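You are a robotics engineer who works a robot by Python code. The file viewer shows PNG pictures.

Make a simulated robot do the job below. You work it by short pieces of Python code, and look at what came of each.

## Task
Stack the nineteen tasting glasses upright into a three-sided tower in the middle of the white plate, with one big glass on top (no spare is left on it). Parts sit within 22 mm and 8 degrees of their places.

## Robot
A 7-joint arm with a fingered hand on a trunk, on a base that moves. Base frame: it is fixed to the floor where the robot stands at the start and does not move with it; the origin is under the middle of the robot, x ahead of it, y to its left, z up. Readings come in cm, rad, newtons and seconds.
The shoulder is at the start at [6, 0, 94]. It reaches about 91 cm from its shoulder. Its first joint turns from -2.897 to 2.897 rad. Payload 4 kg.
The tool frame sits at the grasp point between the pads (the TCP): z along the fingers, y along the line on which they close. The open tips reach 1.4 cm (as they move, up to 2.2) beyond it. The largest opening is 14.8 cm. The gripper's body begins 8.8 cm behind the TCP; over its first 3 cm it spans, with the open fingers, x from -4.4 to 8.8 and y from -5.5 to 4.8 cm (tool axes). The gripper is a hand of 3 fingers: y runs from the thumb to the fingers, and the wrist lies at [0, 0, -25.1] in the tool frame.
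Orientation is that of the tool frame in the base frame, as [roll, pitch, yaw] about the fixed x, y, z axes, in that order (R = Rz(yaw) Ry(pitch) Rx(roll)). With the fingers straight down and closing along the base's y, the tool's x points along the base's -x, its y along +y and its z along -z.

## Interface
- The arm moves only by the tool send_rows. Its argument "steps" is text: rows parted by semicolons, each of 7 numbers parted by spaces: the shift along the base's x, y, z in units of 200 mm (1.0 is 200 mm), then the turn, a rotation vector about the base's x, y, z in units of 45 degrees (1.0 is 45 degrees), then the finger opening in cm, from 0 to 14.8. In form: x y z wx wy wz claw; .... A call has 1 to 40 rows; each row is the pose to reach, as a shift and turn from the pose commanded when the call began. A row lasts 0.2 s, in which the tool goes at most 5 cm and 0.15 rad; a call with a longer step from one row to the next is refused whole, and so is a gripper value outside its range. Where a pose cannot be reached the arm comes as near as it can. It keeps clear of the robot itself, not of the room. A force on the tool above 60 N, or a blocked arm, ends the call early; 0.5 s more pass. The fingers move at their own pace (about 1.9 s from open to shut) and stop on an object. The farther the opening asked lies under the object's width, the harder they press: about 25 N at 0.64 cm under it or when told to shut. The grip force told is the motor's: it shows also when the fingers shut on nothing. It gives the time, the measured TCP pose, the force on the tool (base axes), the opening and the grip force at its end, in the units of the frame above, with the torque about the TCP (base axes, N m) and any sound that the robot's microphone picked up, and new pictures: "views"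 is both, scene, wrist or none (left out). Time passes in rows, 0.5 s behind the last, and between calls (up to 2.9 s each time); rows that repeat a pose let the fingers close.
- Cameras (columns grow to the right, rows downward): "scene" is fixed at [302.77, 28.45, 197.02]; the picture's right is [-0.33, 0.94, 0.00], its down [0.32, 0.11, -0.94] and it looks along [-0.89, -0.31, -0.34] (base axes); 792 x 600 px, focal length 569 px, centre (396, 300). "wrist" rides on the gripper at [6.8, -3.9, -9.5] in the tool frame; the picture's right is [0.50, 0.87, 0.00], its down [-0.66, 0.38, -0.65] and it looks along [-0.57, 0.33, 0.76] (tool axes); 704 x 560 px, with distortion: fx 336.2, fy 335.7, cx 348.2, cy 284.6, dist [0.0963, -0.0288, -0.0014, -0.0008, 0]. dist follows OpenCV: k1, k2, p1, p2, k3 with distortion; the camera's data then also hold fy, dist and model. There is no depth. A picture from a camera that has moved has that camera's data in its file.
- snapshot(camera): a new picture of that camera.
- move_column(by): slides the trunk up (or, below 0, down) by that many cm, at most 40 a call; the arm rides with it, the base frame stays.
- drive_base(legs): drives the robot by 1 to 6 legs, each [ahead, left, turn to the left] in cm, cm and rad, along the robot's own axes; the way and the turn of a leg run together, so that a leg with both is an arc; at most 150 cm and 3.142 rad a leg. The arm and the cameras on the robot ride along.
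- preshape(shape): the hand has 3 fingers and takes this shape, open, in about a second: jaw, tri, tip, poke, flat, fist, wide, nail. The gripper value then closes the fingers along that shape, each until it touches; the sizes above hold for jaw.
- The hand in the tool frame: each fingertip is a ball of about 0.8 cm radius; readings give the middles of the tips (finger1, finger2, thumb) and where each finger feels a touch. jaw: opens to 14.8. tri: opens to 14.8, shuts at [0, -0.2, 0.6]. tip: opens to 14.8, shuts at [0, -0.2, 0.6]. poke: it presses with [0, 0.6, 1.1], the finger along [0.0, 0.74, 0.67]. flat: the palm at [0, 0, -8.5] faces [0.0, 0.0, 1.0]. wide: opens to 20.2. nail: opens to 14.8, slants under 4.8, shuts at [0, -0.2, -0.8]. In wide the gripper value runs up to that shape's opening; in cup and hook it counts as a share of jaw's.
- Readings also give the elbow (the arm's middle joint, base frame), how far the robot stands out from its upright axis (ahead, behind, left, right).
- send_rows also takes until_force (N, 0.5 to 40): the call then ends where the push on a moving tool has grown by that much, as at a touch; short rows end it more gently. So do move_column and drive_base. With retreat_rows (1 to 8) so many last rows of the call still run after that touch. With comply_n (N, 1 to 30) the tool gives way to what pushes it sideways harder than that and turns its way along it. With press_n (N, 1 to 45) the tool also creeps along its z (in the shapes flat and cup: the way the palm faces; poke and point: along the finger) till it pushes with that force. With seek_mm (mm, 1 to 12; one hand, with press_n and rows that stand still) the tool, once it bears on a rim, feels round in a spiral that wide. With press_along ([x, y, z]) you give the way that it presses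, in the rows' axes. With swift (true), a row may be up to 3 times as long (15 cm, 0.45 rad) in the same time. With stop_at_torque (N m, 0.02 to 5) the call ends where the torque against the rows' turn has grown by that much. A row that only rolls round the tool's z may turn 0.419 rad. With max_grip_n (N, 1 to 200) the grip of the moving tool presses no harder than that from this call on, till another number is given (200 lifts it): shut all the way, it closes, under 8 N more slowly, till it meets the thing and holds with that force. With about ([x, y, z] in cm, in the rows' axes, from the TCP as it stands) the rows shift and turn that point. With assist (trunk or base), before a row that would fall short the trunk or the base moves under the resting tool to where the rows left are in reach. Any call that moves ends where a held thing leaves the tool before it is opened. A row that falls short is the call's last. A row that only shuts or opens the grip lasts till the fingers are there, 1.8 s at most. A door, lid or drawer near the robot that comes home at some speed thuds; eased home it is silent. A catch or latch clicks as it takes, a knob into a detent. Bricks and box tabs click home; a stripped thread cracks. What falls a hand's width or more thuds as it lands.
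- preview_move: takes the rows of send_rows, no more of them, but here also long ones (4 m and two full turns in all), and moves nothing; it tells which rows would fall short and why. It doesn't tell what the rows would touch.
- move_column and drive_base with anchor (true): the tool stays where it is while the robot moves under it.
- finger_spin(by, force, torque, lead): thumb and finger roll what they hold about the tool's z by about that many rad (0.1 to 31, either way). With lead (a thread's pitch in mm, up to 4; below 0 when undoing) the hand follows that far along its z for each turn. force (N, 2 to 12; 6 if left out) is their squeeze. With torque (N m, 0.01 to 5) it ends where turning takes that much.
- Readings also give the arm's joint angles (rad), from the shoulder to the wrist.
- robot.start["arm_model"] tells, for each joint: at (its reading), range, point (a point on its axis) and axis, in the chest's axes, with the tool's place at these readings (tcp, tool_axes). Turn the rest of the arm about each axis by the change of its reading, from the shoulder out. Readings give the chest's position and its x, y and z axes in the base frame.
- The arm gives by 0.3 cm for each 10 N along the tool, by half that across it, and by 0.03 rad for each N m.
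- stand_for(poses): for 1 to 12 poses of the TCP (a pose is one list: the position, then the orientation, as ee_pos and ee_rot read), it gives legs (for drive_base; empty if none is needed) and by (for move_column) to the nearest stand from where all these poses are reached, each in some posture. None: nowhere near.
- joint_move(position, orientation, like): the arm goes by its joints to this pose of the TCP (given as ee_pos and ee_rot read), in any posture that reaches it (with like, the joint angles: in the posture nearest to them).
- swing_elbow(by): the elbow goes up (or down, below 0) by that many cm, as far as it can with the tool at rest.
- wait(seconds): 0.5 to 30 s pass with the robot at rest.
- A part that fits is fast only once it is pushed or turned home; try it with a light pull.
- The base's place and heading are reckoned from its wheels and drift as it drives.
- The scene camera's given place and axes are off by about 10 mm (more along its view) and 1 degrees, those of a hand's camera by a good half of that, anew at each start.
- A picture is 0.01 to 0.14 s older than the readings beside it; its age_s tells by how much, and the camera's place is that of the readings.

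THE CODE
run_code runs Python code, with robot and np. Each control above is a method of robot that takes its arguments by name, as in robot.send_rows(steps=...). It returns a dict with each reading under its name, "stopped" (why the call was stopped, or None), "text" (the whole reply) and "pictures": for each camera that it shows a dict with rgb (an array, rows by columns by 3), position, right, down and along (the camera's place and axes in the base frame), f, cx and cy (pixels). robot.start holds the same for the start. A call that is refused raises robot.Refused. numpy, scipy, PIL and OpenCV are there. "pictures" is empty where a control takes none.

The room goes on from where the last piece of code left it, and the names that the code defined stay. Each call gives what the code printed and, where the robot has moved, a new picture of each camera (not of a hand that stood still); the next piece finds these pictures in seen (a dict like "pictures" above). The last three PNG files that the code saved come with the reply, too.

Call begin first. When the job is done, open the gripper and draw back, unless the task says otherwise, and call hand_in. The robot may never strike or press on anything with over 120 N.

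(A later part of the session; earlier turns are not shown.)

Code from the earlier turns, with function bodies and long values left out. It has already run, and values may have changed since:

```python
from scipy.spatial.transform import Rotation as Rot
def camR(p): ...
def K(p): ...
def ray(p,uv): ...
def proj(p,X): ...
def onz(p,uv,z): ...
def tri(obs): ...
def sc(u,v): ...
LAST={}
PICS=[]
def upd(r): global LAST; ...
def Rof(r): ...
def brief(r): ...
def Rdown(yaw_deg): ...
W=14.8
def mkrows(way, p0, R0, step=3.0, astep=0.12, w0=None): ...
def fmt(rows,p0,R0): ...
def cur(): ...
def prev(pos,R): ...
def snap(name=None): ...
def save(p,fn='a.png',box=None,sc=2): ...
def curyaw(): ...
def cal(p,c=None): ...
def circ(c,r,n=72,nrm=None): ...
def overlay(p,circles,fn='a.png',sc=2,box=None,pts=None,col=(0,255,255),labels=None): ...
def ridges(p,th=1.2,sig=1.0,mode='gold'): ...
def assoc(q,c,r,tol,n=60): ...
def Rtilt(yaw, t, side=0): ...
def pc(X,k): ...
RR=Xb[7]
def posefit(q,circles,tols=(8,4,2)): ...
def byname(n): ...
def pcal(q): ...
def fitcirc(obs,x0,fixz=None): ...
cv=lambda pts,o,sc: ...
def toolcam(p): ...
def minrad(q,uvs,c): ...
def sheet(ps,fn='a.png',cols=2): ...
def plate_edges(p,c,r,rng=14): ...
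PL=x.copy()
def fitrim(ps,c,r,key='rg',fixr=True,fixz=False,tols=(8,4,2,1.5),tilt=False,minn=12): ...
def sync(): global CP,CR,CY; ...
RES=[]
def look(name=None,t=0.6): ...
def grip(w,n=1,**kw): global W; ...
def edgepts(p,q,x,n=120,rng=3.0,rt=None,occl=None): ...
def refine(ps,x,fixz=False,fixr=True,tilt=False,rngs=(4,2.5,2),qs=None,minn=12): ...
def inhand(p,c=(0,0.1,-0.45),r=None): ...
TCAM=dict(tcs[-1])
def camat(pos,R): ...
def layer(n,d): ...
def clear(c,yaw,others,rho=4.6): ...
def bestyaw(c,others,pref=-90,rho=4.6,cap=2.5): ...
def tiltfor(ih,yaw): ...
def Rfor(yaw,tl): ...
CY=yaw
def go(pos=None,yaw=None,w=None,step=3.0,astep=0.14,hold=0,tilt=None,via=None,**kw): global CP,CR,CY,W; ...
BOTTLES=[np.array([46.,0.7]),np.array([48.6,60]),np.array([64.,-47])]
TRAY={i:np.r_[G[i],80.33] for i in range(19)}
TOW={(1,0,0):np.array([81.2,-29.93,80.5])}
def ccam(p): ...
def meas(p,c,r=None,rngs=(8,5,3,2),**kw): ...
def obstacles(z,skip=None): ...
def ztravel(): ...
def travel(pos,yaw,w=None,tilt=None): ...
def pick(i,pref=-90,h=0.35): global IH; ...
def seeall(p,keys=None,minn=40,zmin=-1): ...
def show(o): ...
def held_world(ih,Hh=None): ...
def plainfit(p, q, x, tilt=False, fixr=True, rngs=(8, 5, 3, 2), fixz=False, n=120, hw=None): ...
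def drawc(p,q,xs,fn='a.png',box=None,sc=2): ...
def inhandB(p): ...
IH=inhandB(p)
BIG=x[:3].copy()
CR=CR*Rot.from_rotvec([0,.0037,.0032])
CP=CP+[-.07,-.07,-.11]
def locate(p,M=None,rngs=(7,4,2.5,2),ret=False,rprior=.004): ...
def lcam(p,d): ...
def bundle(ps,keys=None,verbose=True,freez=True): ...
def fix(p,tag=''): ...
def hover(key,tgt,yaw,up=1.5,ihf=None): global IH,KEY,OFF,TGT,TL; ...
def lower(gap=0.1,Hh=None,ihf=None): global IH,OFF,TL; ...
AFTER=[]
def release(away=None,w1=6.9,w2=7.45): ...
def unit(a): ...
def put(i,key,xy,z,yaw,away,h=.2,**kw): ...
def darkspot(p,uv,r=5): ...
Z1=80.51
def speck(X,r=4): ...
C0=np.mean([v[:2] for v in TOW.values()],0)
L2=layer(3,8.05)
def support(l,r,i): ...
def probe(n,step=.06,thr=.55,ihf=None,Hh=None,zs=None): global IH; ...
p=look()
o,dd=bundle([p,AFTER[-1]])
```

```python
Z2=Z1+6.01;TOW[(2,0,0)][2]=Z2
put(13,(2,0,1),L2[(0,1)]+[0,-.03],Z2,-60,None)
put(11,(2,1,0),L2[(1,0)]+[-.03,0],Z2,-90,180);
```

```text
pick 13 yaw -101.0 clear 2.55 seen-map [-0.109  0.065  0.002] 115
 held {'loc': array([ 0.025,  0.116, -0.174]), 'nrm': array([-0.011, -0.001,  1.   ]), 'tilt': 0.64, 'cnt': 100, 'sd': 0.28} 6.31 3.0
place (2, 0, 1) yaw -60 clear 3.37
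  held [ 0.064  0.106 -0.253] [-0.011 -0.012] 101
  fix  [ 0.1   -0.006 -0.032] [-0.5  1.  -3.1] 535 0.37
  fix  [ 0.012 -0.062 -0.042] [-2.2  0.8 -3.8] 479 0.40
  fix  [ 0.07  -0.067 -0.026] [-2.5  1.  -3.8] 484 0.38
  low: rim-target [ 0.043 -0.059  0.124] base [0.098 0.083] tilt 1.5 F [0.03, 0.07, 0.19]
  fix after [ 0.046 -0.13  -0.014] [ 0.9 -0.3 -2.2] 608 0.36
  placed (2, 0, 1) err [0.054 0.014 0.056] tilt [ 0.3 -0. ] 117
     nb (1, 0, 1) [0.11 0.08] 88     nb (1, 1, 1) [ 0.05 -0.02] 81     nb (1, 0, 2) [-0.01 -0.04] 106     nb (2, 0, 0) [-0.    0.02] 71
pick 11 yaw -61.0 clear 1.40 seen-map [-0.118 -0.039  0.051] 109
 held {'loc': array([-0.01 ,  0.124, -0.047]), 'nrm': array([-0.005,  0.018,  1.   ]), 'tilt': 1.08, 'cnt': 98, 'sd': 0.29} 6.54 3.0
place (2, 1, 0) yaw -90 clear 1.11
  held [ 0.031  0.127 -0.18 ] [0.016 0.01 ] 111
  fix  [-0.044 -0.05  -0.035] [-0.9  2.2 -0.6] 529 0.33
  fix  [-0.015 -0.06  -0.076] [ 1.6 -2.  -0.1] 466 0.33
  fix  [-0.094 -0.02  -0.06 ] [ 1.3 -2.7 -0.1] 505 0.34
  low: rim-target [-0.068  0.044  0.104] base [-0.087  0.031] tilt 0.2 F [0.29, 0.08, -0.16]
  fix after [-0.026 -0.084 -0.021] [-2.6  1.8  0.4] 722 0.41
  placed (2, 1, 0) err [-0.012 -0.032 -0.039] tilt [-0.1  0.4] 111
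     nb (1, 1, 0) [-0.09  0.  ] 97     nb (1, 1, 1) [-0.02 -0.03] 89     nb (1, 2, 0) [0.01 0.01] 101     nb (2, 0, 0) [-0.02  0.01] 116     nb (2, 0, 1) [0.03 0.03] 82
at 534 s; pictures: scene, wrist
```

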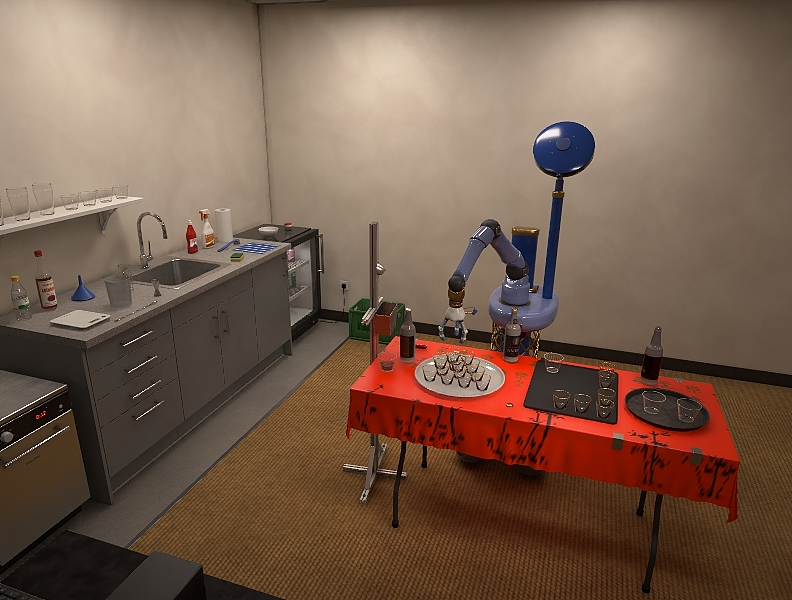

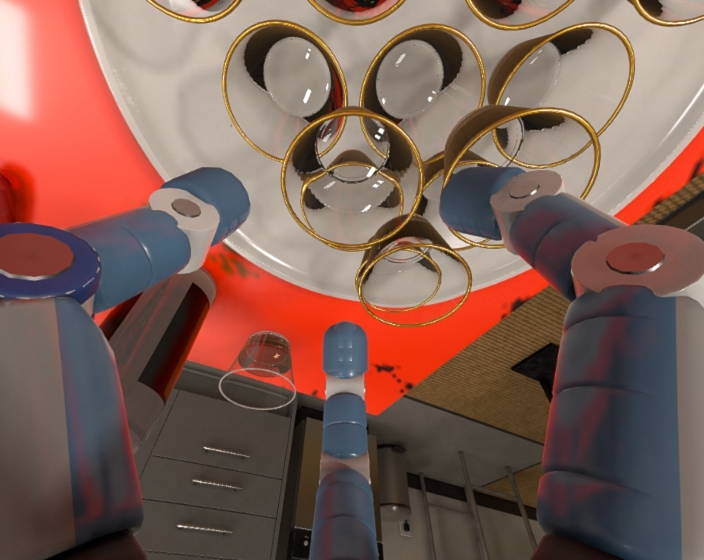

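```python
_edgepts=edgepts
HELD=None
def edgepts(p,q,x,n=120,rng=3.0,rt=None):
    i,pt,nr=_edgepts(p,q,x,n,rng,rt)
    if q is TCAM or len(i)==0: return i,pt,nr
    P=circ(x[:3],x[3],n,x[4:6])[i];C=q['position'];ok=np.ones(len(i),bool)
    occ=[(v,3.6,6.) for v in TOW.values() if v[2]>x[2]+3]
    if p.get('held') is not None and p['held'][2]>x[2]+3: occ.append((p['held'],p.get('heldr',3.6),6.))
    for v,r,hh in occ:
        for dz in np.linspace(0,hh-.2,10):
            z=v[2]-dz;t=(z-C[2])/(P[:,2]-C[2]);Q=C+(P-C)*t[:,None]
            ok&=np.hypot(Q[:,0]-v[0],Q[:,1]-v[1])>r-.21*dz
    return i[ok],pt[ok],nr[ok]
_look=look
def look(name=None,t=0.6):
    p=_look(name,t)
    if LAST['gripper_force']>1.2 and W==0: p['held']=CP+CR.apply([0,.1,-.25]);p['heldr']=3.6 if LAST['width']<7 else 4.5
    return p
print(locate(AFTER[-1]))
put(7,(2,1,1),L2[(1,1)]+[-.03,.03],Z2,-150,120,h=.25)
put(3,(2,2,0),L2[(2,0)]+[-.08,.03],Z2,-90,180,h=.25);
```

```text
(array([-0.027, -0.085, -0.012, -0.003,  0.002,  0.   ]), 522, 0.3404933456151191)
pick 7 yaw -48.0 clear 2.55 seen-map [-0.122 -0.029  0.037] 116
 held {'loc': array([ 0.085, -0.014, -0.28 ]), 'nrm': array([-0.   , -0.005,  1.   ]), 'tilt': 0.29, 'cnt': 104, 'sd': 0.49} 6.35 2.3
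place (2, 1, 1) yaw -150 clear 1.17
  held [ 0.039  0.086 -0.241] [-0.007 -0.02 ] 104
  fix  [-0.029  0.011  0.009] [ 2.3 -1.1 -1.1] 447 0.35
  fix  [-0.032 -0.016 -0.082] [ 2.3 -2.2 -0. ] 438 0.34
  fix  [-0.061 -0.013 -0.087] [ 1.5 -2.7  0.1] 420 0.30
  low: rim-target [-0.026 -0.03   0.066] base [-0.053 -0.002] tilt 0.4 F [-0.02, 0.04, -0.2]
  fix after [-0.047  0.073  0.018] [-3.1  4.9 -1. ] 686 0.37
  placed (2, 1, 1) err [0.005 0.006 0.162] tilt [-1.2  0.6] 114
     nb (1, 1, 1) [-0.03  0.02] 61     nb (1, 1, 2) [-0.02 -0.01] 74     nb (1, 2, 1) [ 0.01 -0.01] 110     nb (2, 0, 1) [ 0.02 -0.02] 79     nb (2, 1, 0) [-0.02  0.02] 114
pick 3 yaw -90.0 clear 9.00 seen-map [0.014 0.004 0.123] 115
 held {'loc': array([-0.063,  0.153, -0.151]), 'nrm': array([ 0.019, -0.036,  0.999]), 'tilt': 2.32, 'cnt': 103, 'sd': 0.41} 6.46 3.0
place (2, 2, 0) yaw -90 clear 1.16
  held [-0.016  0.126 -0.192] [0.027 0.001] 109
  fix  [-0.013 -0.092 -0.123] [-0.7 -1.8 -5.6] 509 0.35
  fix  [-0.036  0.    -0.067] [ 2.8 -3.7 -4.6] 466 0.33
  fix  [-0.005 -0.024 -0.069] [ 2.4 -3.4 -4.5] 458 0.33
  low: rim-target [0.031 0.035 0.119] base [-0.006 -0.015] tilt 0.6 F [0.01, 0.05, -0.35]
  fix after [-0.077 -0.007  0.045] [-1.1  1.1 -3.9] 792 0.35
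  placed (2, 2, 0) err [-0.035  0.032 -0.046] tilt [-0.2  0.2] 108
     nb (1, 2, 0) [-0.09 -0.02] 84     nb (1, 2, 1) [-0.01 -0.02] 86     nb (1, 3, 0) [0.01 0.01] 104     nb (2, 1, 0) [0.04 0.01] 112     nb (2, 1, 1) [-0.01 -0.02] 81
at 594 s; pictures: scene, wrist
```

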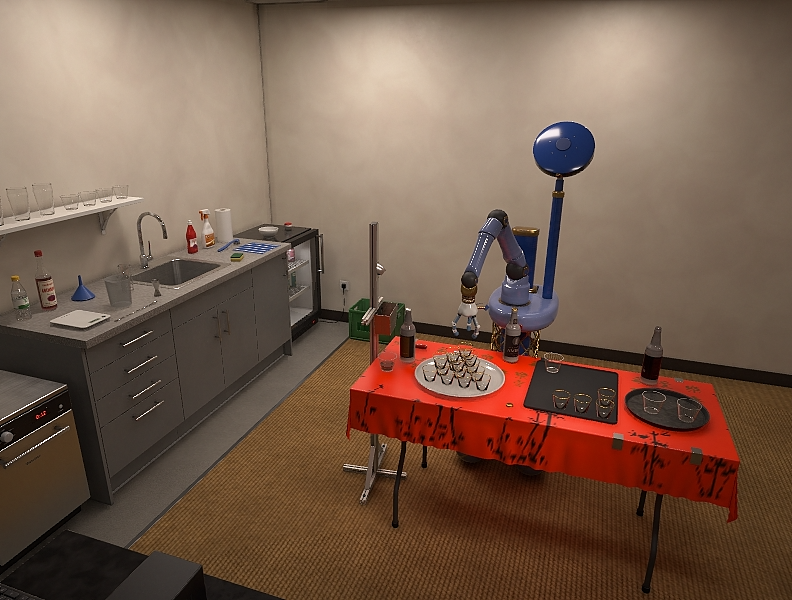

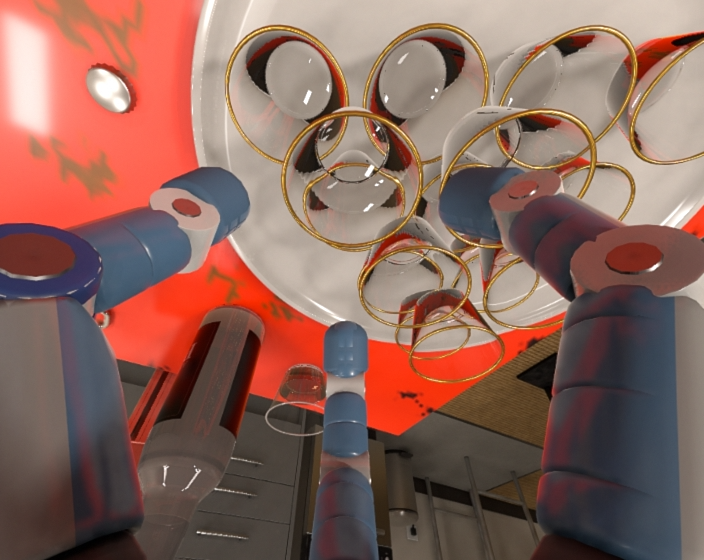

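```python
go([CP[0],CP[1],102]);go([66,-12,102],-100);pa=look()
go([76,-10,102],-170);pb=look()
o,dd=bundle([pa,pb,AFTER[-1]]);show({k:v for k,v in o.items() if v[1]>0 and k[0]==2})
for k in TOW:
    if k[0]==2:
        x,cnt,sd=refine([pa,pb],[*TOW[k],RR],qs=[lcam(pa,dd[0]),lcam(pb,dd[1])],tilt=True,rngs=(3,2));print(k,np.degrees(x[4:]).round(1),cnt)
go([49,26,106],-150,via=[[70,8,106]]);p=look();save(p,'a.png')
```

```text
(2, 0, 0) [ 79.099 -26.129  86.482] d [ 0.054 -0.005 -0.038] 241 0.00
    (2, 0, 1) [ 79.215 -18.126  86.496] d [ 0.077  0.003 -0.024] 217 0.00
    (2, 1, 0) [ 72.144 -22.132  86.516] d [ 0.075  0.037 -0.004] 347 0.00
    (2, 1, 1) [ 72.097 -14.087  86.577] d [ 0.011 -0.036  0.057] 285 0.00
    (2, 2, 0) [ 65.095 -18.037  86.453] d [ 0.07   0.013 -0.067] 342 0.00
(2, 0, 0) [ 0.2 -0.7] 138
(2, 0, 1) [0.  1.6] 157
(2, 1, 0) [ 0.2 -0.4] 230
(2, 1, 1) [-0.5  0.8] 197
(2, 2, 0) [ 0.4 -0.8] 228
at 604 s; pictures: scene, wrist, a.png
```

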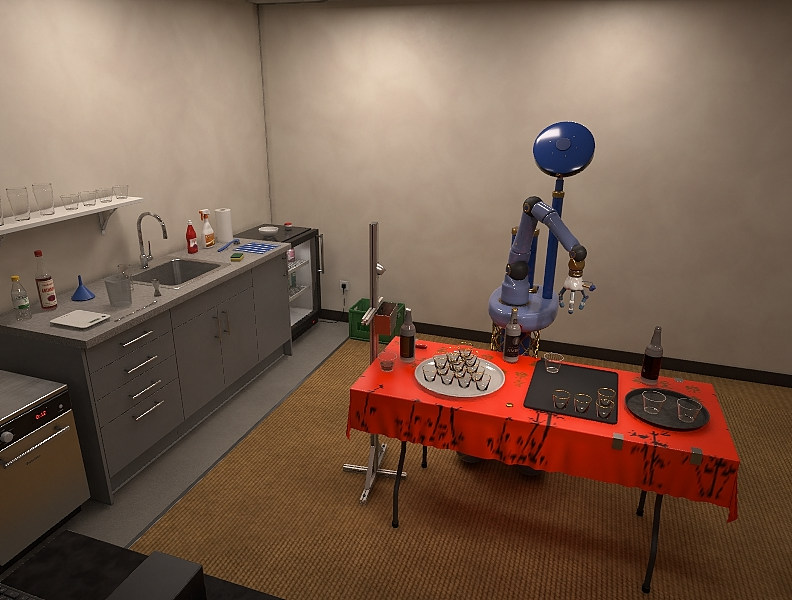

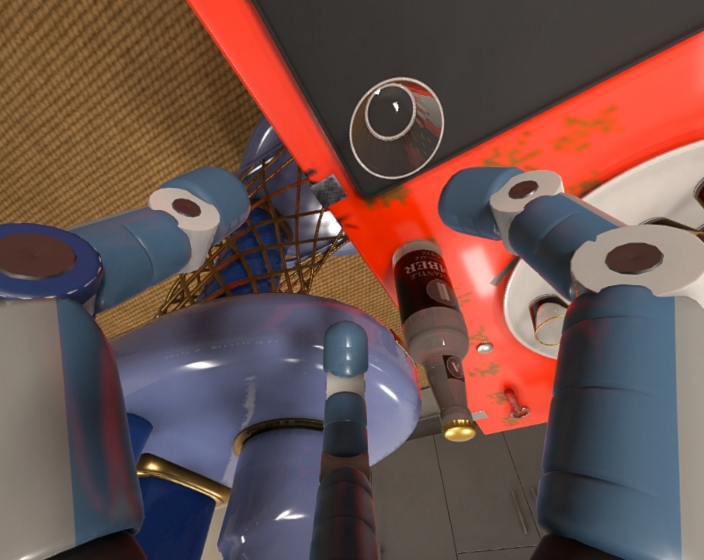

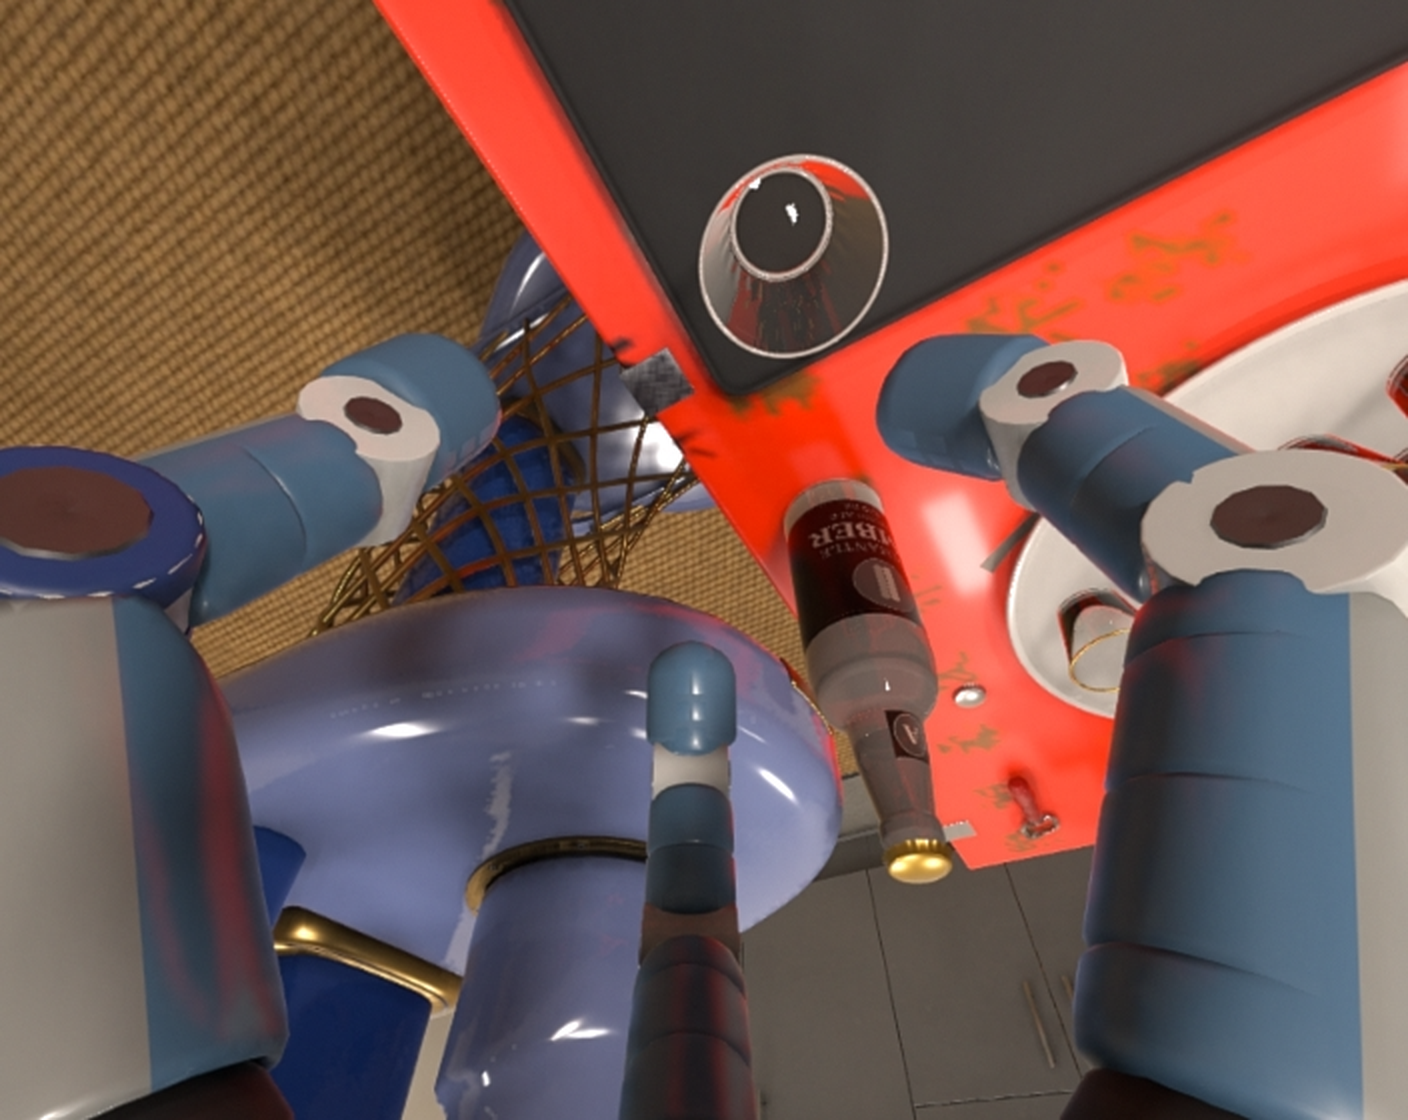

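```python
def drive(left,ahead=0):
    global CP,CR,CY
    c0=np.array(LAST['chest position']);a0=np.array(LAST['chest axes']);e0=np.array(LAST['ee_pos'])
    r=upd(robot.drive_base(legs=[[ahead,left,0]]));print('drive',r['stopped'],r['robot x, y, heading'],r['chest position'])
    upd(robot.wait(seconds=1))
    a1=np.array(LAST['chest axes']);dy=np.arctan2(a1[0,1],a1[0,0])-np.arctan2(a0[0,1],a0[0,0])
    CP=np.array(LAST['ee_pos'],float);CR=Rot.from_euler('z',dy)*CR;CY+=np.degrees(dy)
    print(' ee moved',CP-e0,'dyaw',dy,(Rof(LAST)*CR.inv()).as_rotvec())
go([68,6,104],-60)
drive(26)
go([78,36,98],-45);p=look()
for k,v in TRAY.items():
    x,cnt,sd=meas(p,v,rngs=(12,8,4,2));print(k,None if x is None else x[:3]-v,cnt)
print(RES[-1],LAST['elbow'])
```

```text
drive None [19.73, 24.16, 0.005] [19.9, 24.31, 113.74]
 ee moved [-0.04 26.32  0.09] dyaw -0.0005999984460042097 [ 0.001 -0.002 -0.005]
14 [-0.281  0.341  0.009] 71
16 [-0.09   0.432  0.119] 96
17 [-0.21   0.466  0.106] 117
18 [-0.306  0.461  0.072] 68
[ -0.11   -0.07   -0.06    5.341  -5.396 -10.194] [50.11, 26.49, 137.11]
at 612 s; pictures: scene, wrist
```

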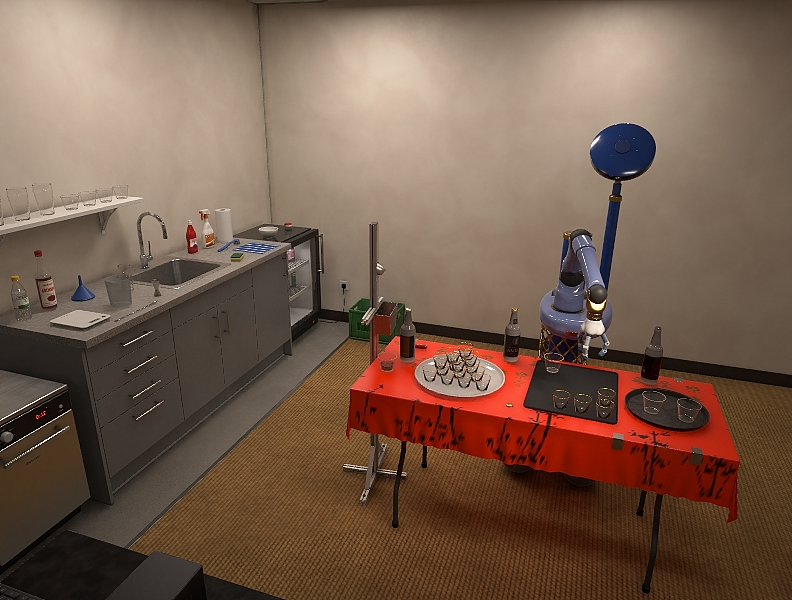

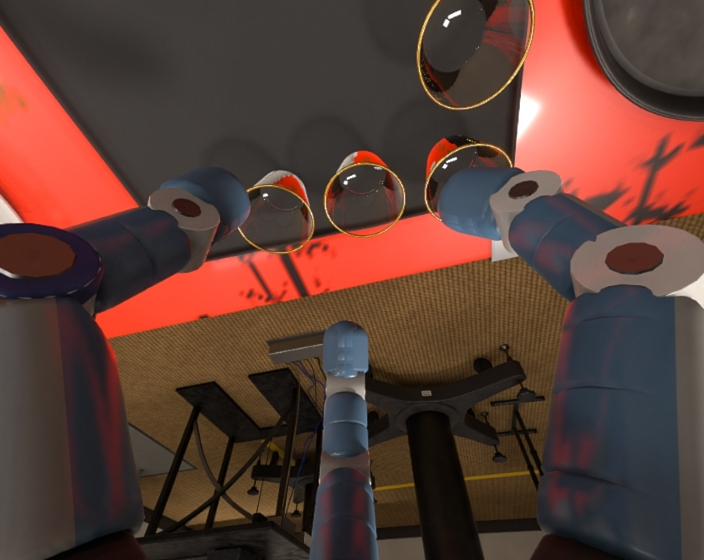

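```python
def reloc(poses):
    global CP,CR
    ps=[]
    for q,y in poses: go(q,y);ps.append(look())
    ds=[]
    for p in ps:
        d,cnt,sd=locate(p,rngs=(12,8,5,3,2),rprior=.02);ds.append(d)
        rd=(p['CR'].inv()*Rot.from_matrix(p['ee_R'])).as_rotvec()
        print(d[:3],'tool rot vis',(p['CR'].inv().apply(d[3:])*1000).round(1),'read',(rd*1000).round(1),cnt,'%.2f'%sd)
    dv=np.mean([p['CR'].inv().apply(d[3:]) for p,d in zip(ps,ds)],0)
    dr=np.mean([(p['CR'].inv()*Rot.from_matrix(p['ee_R'])).as_rotvec() for p in ps],0)
    dl=np.r_[(dv[:2]+dr[:2])/2,dr[2]]
    CR=CR*Rot.from_rotvec(dl);dp=np.mean(ds,0)[:3];CP=CP+dp;print('applied',dp,dl*1000)
reloc([([74,-2,100],-110),([72,-10,99],-70),([76,-8,99],-160)])
go([74,-8,98],-110);p=look();print(locate(p),RES[-1],LAST['elbow'])
print(prev([*TRAY[18][:2],80],-100)[:200]);print(prev([*L2[(0,2)],86],-90)[:200])
```

```text
[-0.003 -0.319 -0.14 ] tool rot vis [-4.2 -2.5  5.1] read [-2.6  3.   1.7] 785 0.37
[-0.029 -0.372 -0.091] tool rot vis [-2.5  1.2  4.3] read [-2.6 -1.   2.9] 827 0.33
[-0.006 -0.327 -0.157] tool rot vis [-3.2 -4.1  6.8] read [-1.6  4.   5.1] 861 0.38
applied [-0.013 -0.339 -0.129] [-2.786  0.103  3.221]
(array([-0.036, -0.076,  0.015, -0.003, -0.002, -0.004]), 837, 0.36537991518154445) [ 0.02   0.37   0.03  -4.052 -2.342 -3.725] [48.74, 10.27, 134.17]
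every row is in reach
fingertips at the last pose, as now bent (base frame): [[88.8, 47.3, 79.5], [87.5, 39.7, 79.4], [81.5, 44.7, 79.5]]
every row is in reach
fingertips at the last pose, as now bent (base frame): [[81.2, -6.2, 85.5], [81.2, -13.9, 85.4], [74.5, -10.1, 85.5]]
at 623 s; pictures: scene, wrist
```

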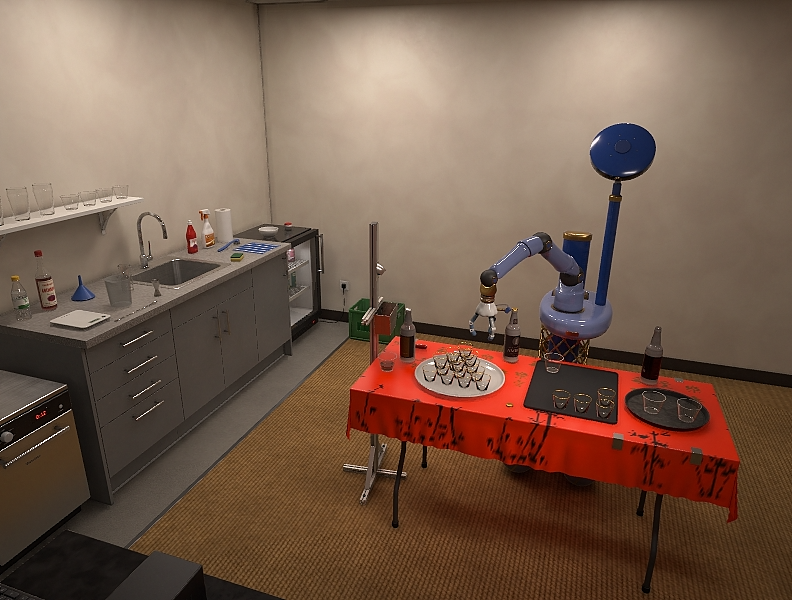

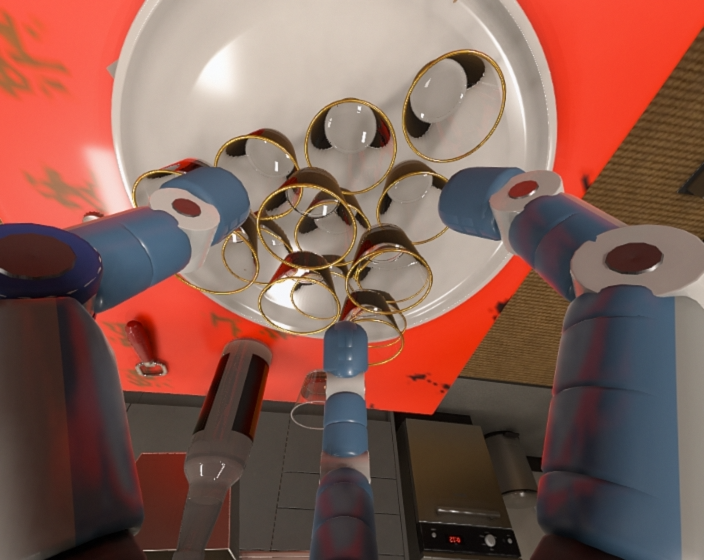

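```python
ROFF=RES[-1][:3].copy()
def go(pos=None,yaw=None,w=None,step=3.0,astep=0.14,hold=0,tilt=None,via=None,**kw):
    global W,CP,CR,CY
    pos=CP.copy() if pos is None else np.array(pos,float)
    if yaw is None: yaw=CY
    if w is None: w=W
    Rt=Rot.identity() if tilt is None else Rot.from_rotvec([tilt[0],tilt[1],0])
    az=np.degrees(np.arctan2(pos[1]-LAST['chest position'][1],pos[0]-LAST['chest position'][0]-6))
    assert -250<yaw-az<70,'yaw near joint limit'
    pts=[CP]+[np.array(v,float) for v in (via or [])]+[pos]
    k=max(1,int(np.ceil(abs(yaw-CY)/90)));pp=[pts[0]]
    for a,b in zip(pts,pts[1:]): pp+=[a+(b-a)*i/k for i in range(1,k+1)]
    s_=np.cumsum([np.linalg.norm(b-a)+1e-6 for a,b in zip(pp,pp[1:])]);s_/=s_[-1]
    way=[(q,Rt*Rdown(CY+(yaw-CY)*t),w) for q,t in zip(pp[1:],s_)]
    rows=mkrows(way,CP,CR,step,astep);rows+=[rows[-1]]*hold
    for q,_,_ in rows:
        for b in BOTTLES: assert q[2]>104 or np.hypot(*(q[:2]-b))>14,'bottle too near'
    while rows:
        ch,rows=rows[:40],rows[40:]
        r=upd(robot.send_rows(steps=fmt(ch,CP,CR),**kw));W=w
        CP,CR=ch[-1][0].copy(),ch[-1][1]
        if r['stopped']:
            sync();CP=CP-ROFF;raise Exception('stopped: '+r['text'])
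        if 'sound' in r['text'] or 'heard' in r['text']: print('SOUND',r['text'])
    CY=yaw
    e=np.linalg.norm(np.array(r['ee_pos'])-ROFF-pos);ea=(Rof(r)*CR.inv()).magnitude()
    if e>0.9 or ea>0.04 or 'out of reach' in r['text']:
        print(r['text']);sync();CP=CP-ROFF;raise Exception('off target %.2f %.3f'%(e,ea))
    if r['elbow'][2]<112: print('LOW ELBOW',r['elbow'])
    return r
for k,(x,c_,_) in o.items():
    if k[0]==2: TOW[k][:2]=(TOW[k][:2]+x[:2])/2
put(18,(2,0,2),L2[(0,2)]+[.05,.05],Z2,-90,60,h=.25);
```

```text
pick 18 yaw -59.0 clear 2.58 seen-map [-0.224  0.026 -0.213] 112
 held {'loc': array([-0.02 ,  0.167, -0.454]), 'nrm': array([0.009, 0.005, 1.   ]), 'tilt': 0.6, 'cnt': 104, 'sd': 0.33} 6.14 2.7
place (2, 0, 2) yaw -90 clear 1.16
  held [-0.011  0.155 -0.535] [0.016 0.011] 111
  fix  [-0.016 -0.04   0.009] [-0.8  1.2  2.6] 482 0.36
  fix  [-0.036 -0.086  0.032] [ 2.1 -0.6 -3.8] 457 0.35
  fix  [-0.016 -0.065  0.005] [ 2.1 -0.1 -3.8] 440 0.35
  low: rim-target [0.056 0.088 0.144] base [0.035 0.008] tilt 0.8 F [-0.33, -0.13, -0.09]
  fix after [ 0.045 -0.066  0.024] [-1.3  0.3 -6.4] 743 0.38
  placed (2, 0, 2) err [ 0.114  0.116 -0.029] tilt [-0.4  0.1] 112
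     nb (1, 0, 2) [-0.    0.02] 87     nb (1, 1, 2) [0.02 0.02] 86     nb (1, 0, 3) [-0.01  0.01] 109     nb (2, 0, 1) [-0.03  0.  ] 115     nb (2, 1, 1) [-0.01 -0.01] 88
at 652 s; pictures: scene, wrist
```

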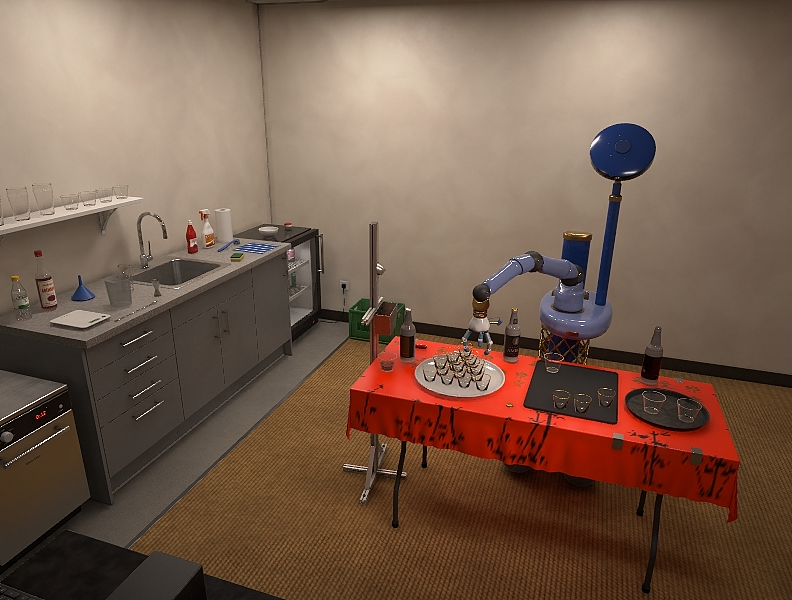

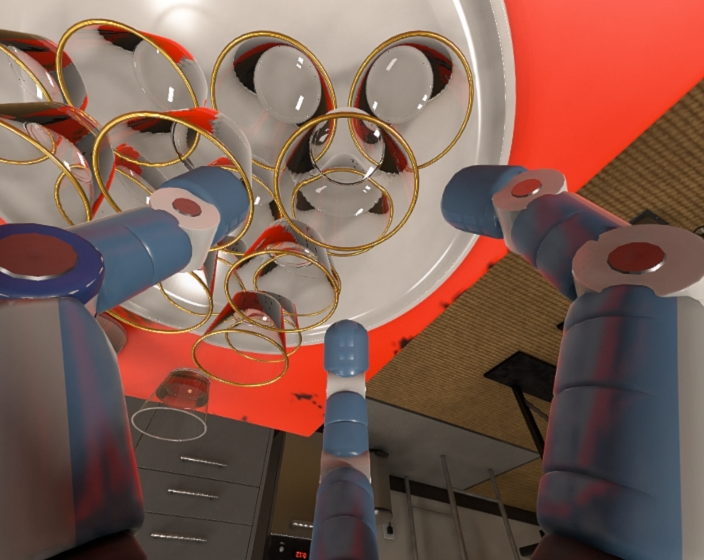

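```python
go([CP[0],CP[1],100],step=2);go([72,12,104],-90)
drive(-10)
reloc([([74,-6,101],-110),([70,-14,100],-70),([77,-12,100],-165)])
go([74,-12,100],-110);p=look();print(locate(p),RES[-1],LAST['elbow']);ROFF=RES[-1][:3].copy()
o,dd=bundle(PICS[-4:]);show({k:v for k,v in o.items() if v[1]>0});print(dd[:,:3])
```

```text
drive None [19.75, 13.85, -0.002] [19.95, 14.14, 113.82]
 ee moved [ -0.03 -10.1   -0.12] dyaw 0.0003999992106682665 [-0.001 -0.001 -0.004]
[-0.093 -0.36  -0.064] tool rot vis [-1.9 -2.2  7.9] read [3.6 0.  4.7] 811 0.38
[-0.005 -0.305  0.096] tool rot vis [-1.4 -2.4  9.6] read [ 1.6 -1.   7.9] 839 0.37
[-0.088 -0.361 -0.039] tool rot vis [ -2.7 -11.    7.5] read [ 0.6 -3.   3.8] 809 0.37
applied [-0.062 -0.342 -0.002] [-0.029 -3.27   5.465]
(array([-0.018, -0.031,  0.027, -0.001,  0.   , -0.003]), 862, 0.3668126748902458) [-0.01   0.29  -0.03  -0.737  0.899  0.269] [47.79, 3.19, 137.54]
    (1, 0, 0) [ 81.423 -29.886  80.425] d [ 0.203  0.222 -0.085] 51 0.00
    (1, 0, 1) [ 81.51  -21.782  80.447] d [ 0.182  0.325 -0.063] 46 0.00
    (1, 1, 1) [ 74.547 -17.949  80.395] d [ 0.152  0.21  -0.115] 26 0.00
    (1, 0, 2) [ 81.402 -13.988  80.448] d [ 0.103  0.354 -0.062] 45 0.00
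    (1, 1, 2) [74.678 -9.911 80.44 ] d [ 0.082  0.284 -0.07 ] 246 0.00
    (1, 0, 3) [81.475 -6.001 80.367] d [ 0.117  0.359 -0.143] 178 0.00
    (1, 2, 1) [ 67.642 -13.648  80.456] d [ 0.112  0.246 -0.054] 234 0.00
    (1, 3, 0) [ 60.558 -17.791  80.196] d [-0.07   0.098 -0.314] 139 0.00
    (2, 0, 0) [ 79.268 -25.893  86.417] d [ 0.197  0.233 -0.103] 346 0.00
    (2, 0, 1) [ 79.276 -17.804  86.492] d [ 0.1    0.323 -0.028] 425 0.00
    (2, 1, 0) [ 72.267 -21.897  86.456] d [ 0.159  0.253 -0.064] 449 0.00
    (2, 1, 1) [ 72.16  -13.804  86.59 ] d [0.068 0.266 0.07 ] 455 0.00
    (2, 2, 0) [ 65.187 -17.769  86.589] d [0.127 0.275 0.069] 374 0.00
    (2, 0, 2) [79.282 -9.563 86.563] d [0.034 0.333 0.043] 382 0.00
[[-0.047 -0.123 -0.018]
 [ 0.114 -0.061  0.068]
 [-0.119 -0.092 -0.047]
 [ 0.036  0.238  0.007]]
at 667 s; pictures: scene, wrist
```

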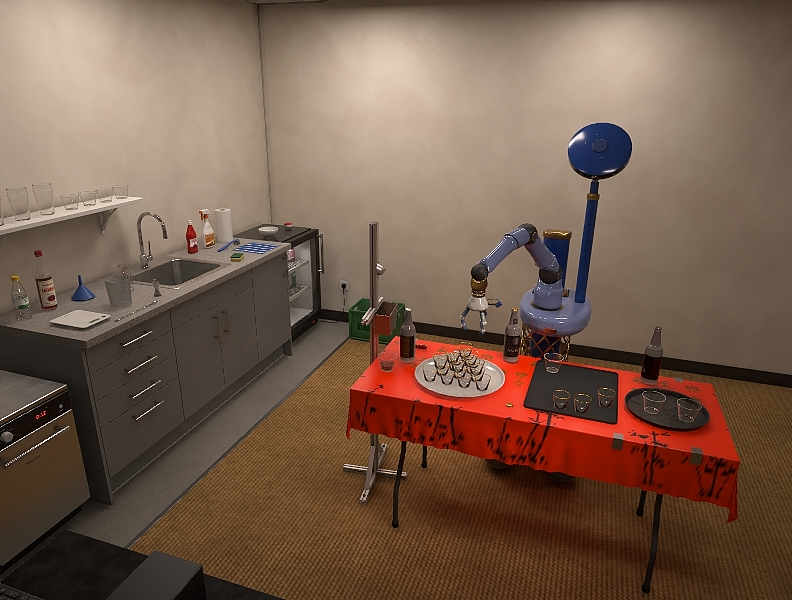

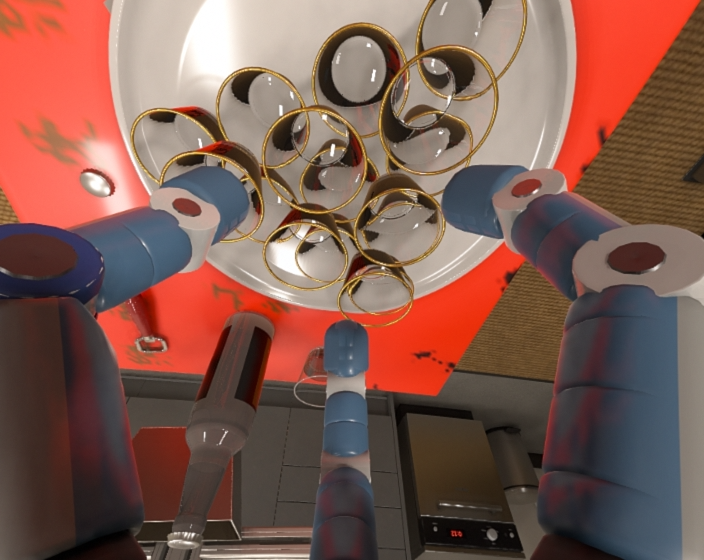

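```python
L3={k:np.mean([s_[:2] for s_ in support(3,*k)],0) for k in[(0,0),(0,1),(1,0)]};print(L3)
print([np.linalg.norm(a-b) for a,b in[(L3[(0,0)],L3[(0,1)]),(L3[(0,0)],L3[(1,0)]),(L3[(0,1)],L3[(1,0)])]])
Z3=Z2+6.01
put(17,(3,0,0),L3[(0,0)],Z3,-90,None,h=.25)
put(14,(3,0,1),L3[(0,1)],Z3,-60,None,h=.25);
```

```text
{(0, 0): array([ 76.785, -22.135]), (0, 1): array([ 76.839, -14.031]), (1, 0): array([ 69.753, -18.088])}
[np.float64(8.103784692175838), np.float64(8.113395379607912), np.float64(8.164759697162506)]
pick 17 yaw -76.0 clear 2.55 seen-map [-0.172  0.137  0.032] 113
 held {'loc': array([ 0.125,  0.169, -0.252]), 'nrm': array([-0.016, -0.021,  1.   ]), 'tilt': 1.52, 'cnt': 106, 'sd': 0.37} 6.07 2.0
place (3, 0, 0) yaw -90 clear 9.00
  held [ 0.083  0.183 -0.328] [-0.004 -0.003] 111
  fix  [ 0.005 -0.073  0.024] [ 0.1 -0.5 -1.6] 214 0.37
  fix  [-0.035 -0.103  0.007] [ 1.  -2.3 -2. ] 213 0.40
  fix  [ 0.031 -0.125  0.018] [ 1.5 -3.  -1.7] 188 0.37
  low: rim-target [ 0.039 -0.048  0.109] base [-0.039 -0.115] tilt 1.0 F [0.07, -0.26, -0.51]
  fix after [ 0.011 -0.067  0.048] [ 1.3  0.2 -2.7] 357 0.39
  placed (3, 0, 0) err [ 0.021 -0.078  0.093] tilt [ 0.4 -0. ] 111
     nb (2, 0, 0) [0.03 0.04] 93     nb (2, 0, 1) [-0.    0.01] 106     nb (2, 1, 0) [ 0.02 -0.03] 105
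pick 14 yaw -90.0 clear 9.00 seen-map [-0.186  0.036  0.021] 114
 held {'loc': array([ 0.045,  0.15 , -0.259]), 'nrm': array([0.018, 0.018, 1.   ]), 'tilt': 1.49, 'cnt': 105, 'sd': 0.45} 6.31 2.8
place (3, 0, 1) yaw -60 clear 3.54
  held [ 0.018  0.199 -0.208] [-0.005 -0.04 ] 109
  fix  [ 0.109 -0.052  0.003] [ 0.4 -0.7 -4.7] 400 0.37
  fix  [ 0.058 -0.012 -0.039] [-0.1  0.2 -2.8] 397 0.39
  fix  [ 0.036 -0.025 -0.078] [ 0.1  0.3 -3.1] 396 0.38
  low: rim-target [-0.123 -0.136  0.087] base [ 0.088 -0.11 ] tilt 2.0 F [0.08, 0.04, -0.07]
  fix after [-0.037 -0.009  0.   ] [ 3.5 -2.5 -4.6] 572 0.36
  placed (3, 0, 1) err [-0.088 -0.03   0.126] tilt [-0.4  0.9] 114
     nb (2, 0, 1) [0.08 0.1 ] 85     nb (2, 1, 1) [ 0.02 -0.01] 75     nb (2, 0, 2) [-0.03 -0.  ] 101     nb (3, 0, 0) [ 0.01 -0.02] 72
at 726 s; pictures: scene, wrist
```

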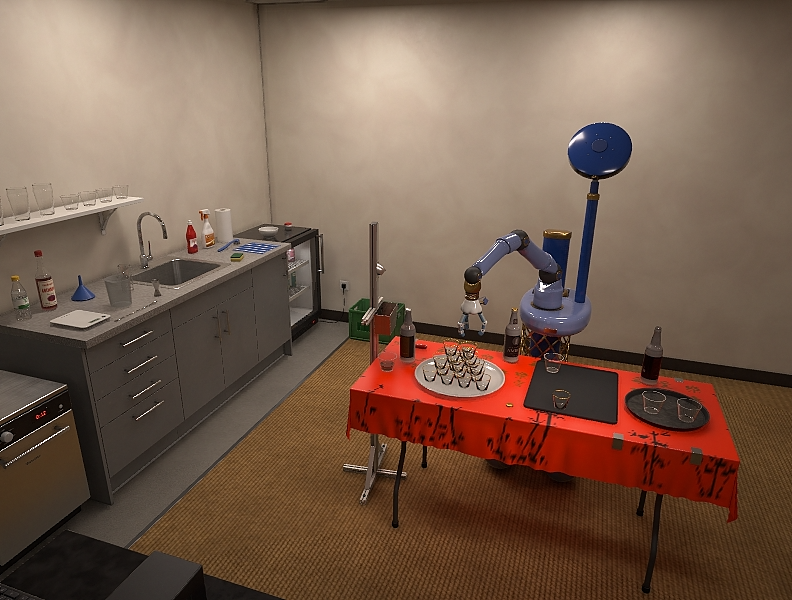

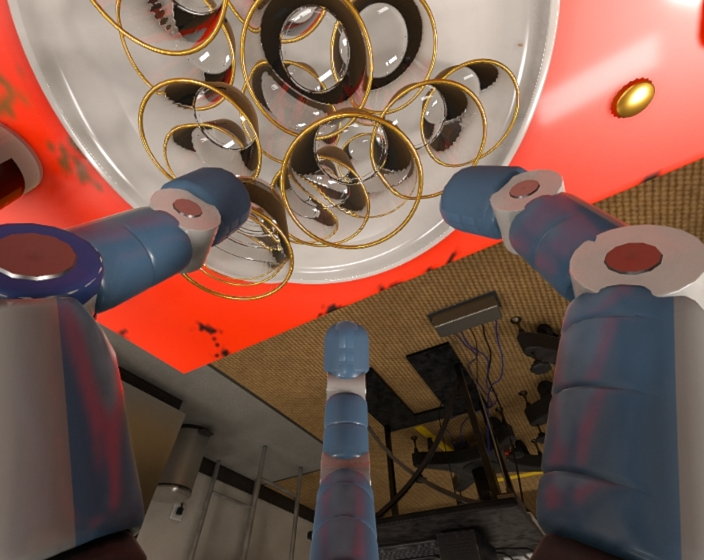

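```python
Z3=Z2+6.08
for k in TOW:
    if k[0]==3: TOW[k][2]=Z3
put(16,(3,1,0),L3[(1,0)]+[0,-.03],Z3,-90,180,h=.25)
go([CP[0],CP[1],104],step=2);go([72,-10,106],-120);pa=look();go([68,-20,105],-30);pb=look()
o,dd=bundle([pa,pb,AFTER[-1]]);show({k:v for k,v in o.items() if v[1]>0 and k[0]>=2})
for k in TOW:
    if k[0]==3:
        x,cnt,sd=refine([pa,pb],[*TOW[k],RR],qs=[lcam(pa,dd[0]),lcam(pb,dd[1])],tilt=True,rngs=(3,2));print(k,np.degrees(x[4:]).round(1),cnt)
```

```text
pick 16 yaw -90.0 clear 9.00 seen-map [-0.148  0.18   0.023] 115
 held {'loc': array([-0.017,  0.115, -0.133]), 'nrm': array([ 0.002, -0.006,  1.   ]), 'tilt': 0.34, 'cnt': 107, 'sd': 0.36} 6.44 2.5
place (3, 1, 0) yaw -90 clear 1.15
  held [ 0.023  0.109 -0.223] [0.006 0.004] 111
  fix  [ 0.048 -0.079  0.036] [ 0.2 -1.4  0.2] 384 0.36
  fix  [ 0.015 -0.09   0.011] [ 0.6 -2.7 -0.1] 338 0.36
  fix  [ 0.01  -0.121  0.081] [ 1.3 -2.5  0.6] 366 0.36
  low: rim-target [-0.019 -0.024  0.182] base [0.   0.01] tilt 0.4 F [0.12, -0.13, 0.15]
  no fix after [-0.091 -0.125  0.041 -0.002  0.001  0.   ] 590 0.4638940229911848
  placed (3, 1, 0) err [ 0.129  0.086 -0.071] tilt [0.4 0.4] 112
     nb (2, 1, 0) [0.07 0.19] 83     nb (2, 1, 1) [0.09 0.13] 83     nb (2, 2, 0) [0.1  0.16] 100     nb (3, 0, 0) [0.02 0.19] 117     nb (3, 0, 1) [0.1  0.14] 79
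    (2, 0, 0) [ 79.107 -26.024  86.386] d [ 0.035  0.102 -0.134] 59 0.00
    (2, 1, 0) [ 72.026 -22.057  86.606] d [-0.082  0.094  0.086] 57 0.00
    (2, 1, 1) [ 72.097 -14.005  86.341] d [ 0.006  0.064 -0.179] 169 0.00
    (2, 2, 0) [ 65.048 -17.987  86.384] d [-0.012  0.057 -0.136] 218 0.00
    (2, 0, 2) [79.269 -9.777 86.375] d [ 0.021  0.12  -0.145] 160 0.00
    (3, 0, 0) [ 76.812 -22.093  92.492] d [ 0.006  0.12  -0.108] 338 0.00
    (3, 0, 1) [ 76.78  -13.967  92.507] d [ 0.029  0.094 -0.093] 276 0.00
    (3, 1, 0) [ 69.8   -18.08   92.493] d [-0.082 -0.048 -0.107] 349 0.00
(3, 0, 0) [-0.2 -0. ] 218
(3, 0, 1) [-0.1  0.6] 195
(3, 1, 0) [ 0.8 -0.9] 230
at 762 s; pictures: scene, wrist
```

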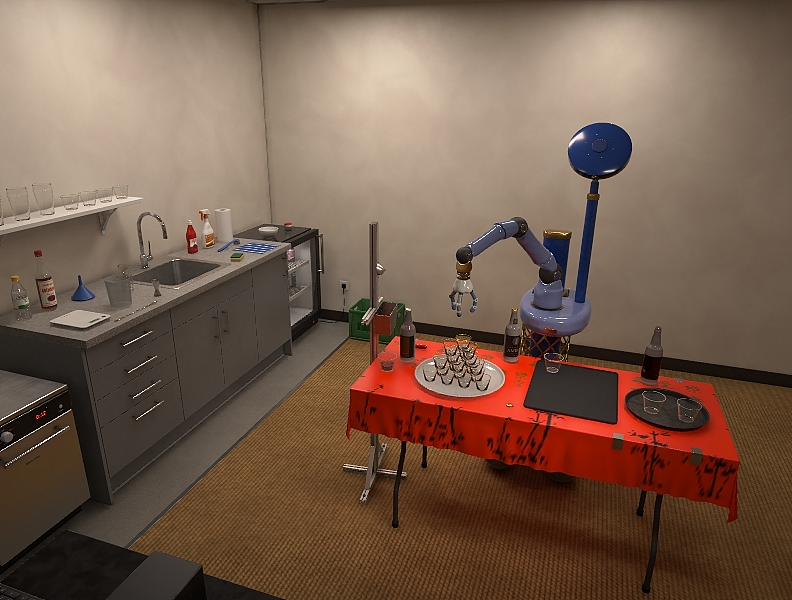

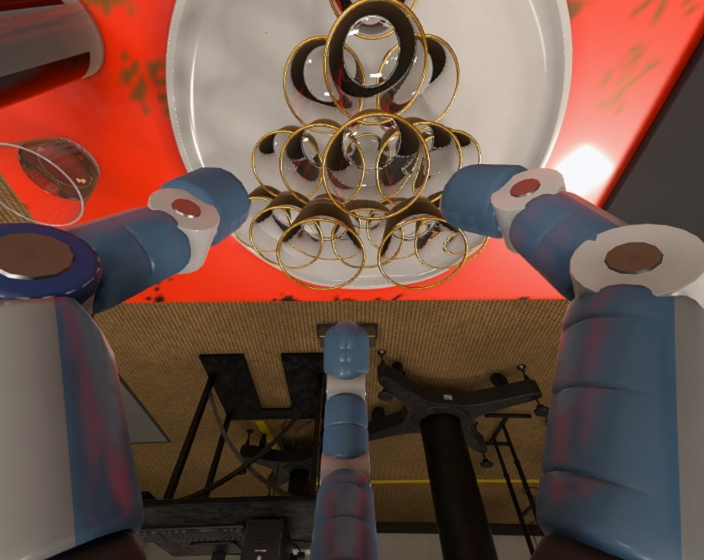

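```python
TOW[(3,1,0)][:2]=o[(3,1,0)][0][:2]-[.02,.1]
go([68,-20,108]);go([70,14,108],-90)
drive(-12)
reloc([([73,-9,106],-120),([68,-18,105],-40),([78,-14,105],-170)])
go([73,-12,106],-110);p=look();print(locate(p),RES[-1],LAST['elbow']);ROFF=RES[-1][:3].copy()
travel(BIG,-90,w=10.4)
go([*BIG[:2],91]);p0=look();print(plainfit(p0,ccam(p0),[*BIG,4.37],rngs=(14,8,5,3,2)))
go([*BIG[:2],84.2],step=2);p=look();x,cnt,sd=plainfit(p,ccam(p),[*BIG,4.37],rngs=(14,8,5,3,2));print(x,cnt,sd)
drawc(p,ccam(p),[x],box=(150,60,550,360),sc=3)
```

```text
drive None [19.9, 1.54, 0.003] [19.82, 1.69, 113.81]
 ee moved [  0.2  -12.39   0.01] dyaw 0.0010999948043599339 [0.001 0.005 0.001]
[-0.224 -0.222 -0.01 ] tool rot vis [2.5 1.6 4.5] read [ 6.6  5.  -0.8] 787 0.34
[-0.146 -0.275  0.017] tool rot vis [-3.2  1.9  4.3] read [2.6 1.  0.5] 809 0.36
[-0.183 -0.201 -0.03 ] tool rot vis [ 0.6 -5.1  0.5] read [ 3.6 -1.  -2.5] 807 0.35
applied [-0.185 -0.233 -0.008] [ 2.114  0.563 -0.942]
(array([ 0.098,  0.066, -0.096, -0.002, -0.   , -0.005]), 836, 0.3674790581296673) [ 0.1    0.33  -0.1   -0.29  -3.718 -0.732] [43.66, -3.0, 142.41]
(array([51.28 , 20.778, 81.194,  4.37 ,  0.   ,  0.   ]), 110, 0.003636498385365033)
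[51.315 20.837 81.285  4.37   0.     0.   ] 113 0.20077186393224958
at 787 s; pictures: scene, wrist, a.png
```

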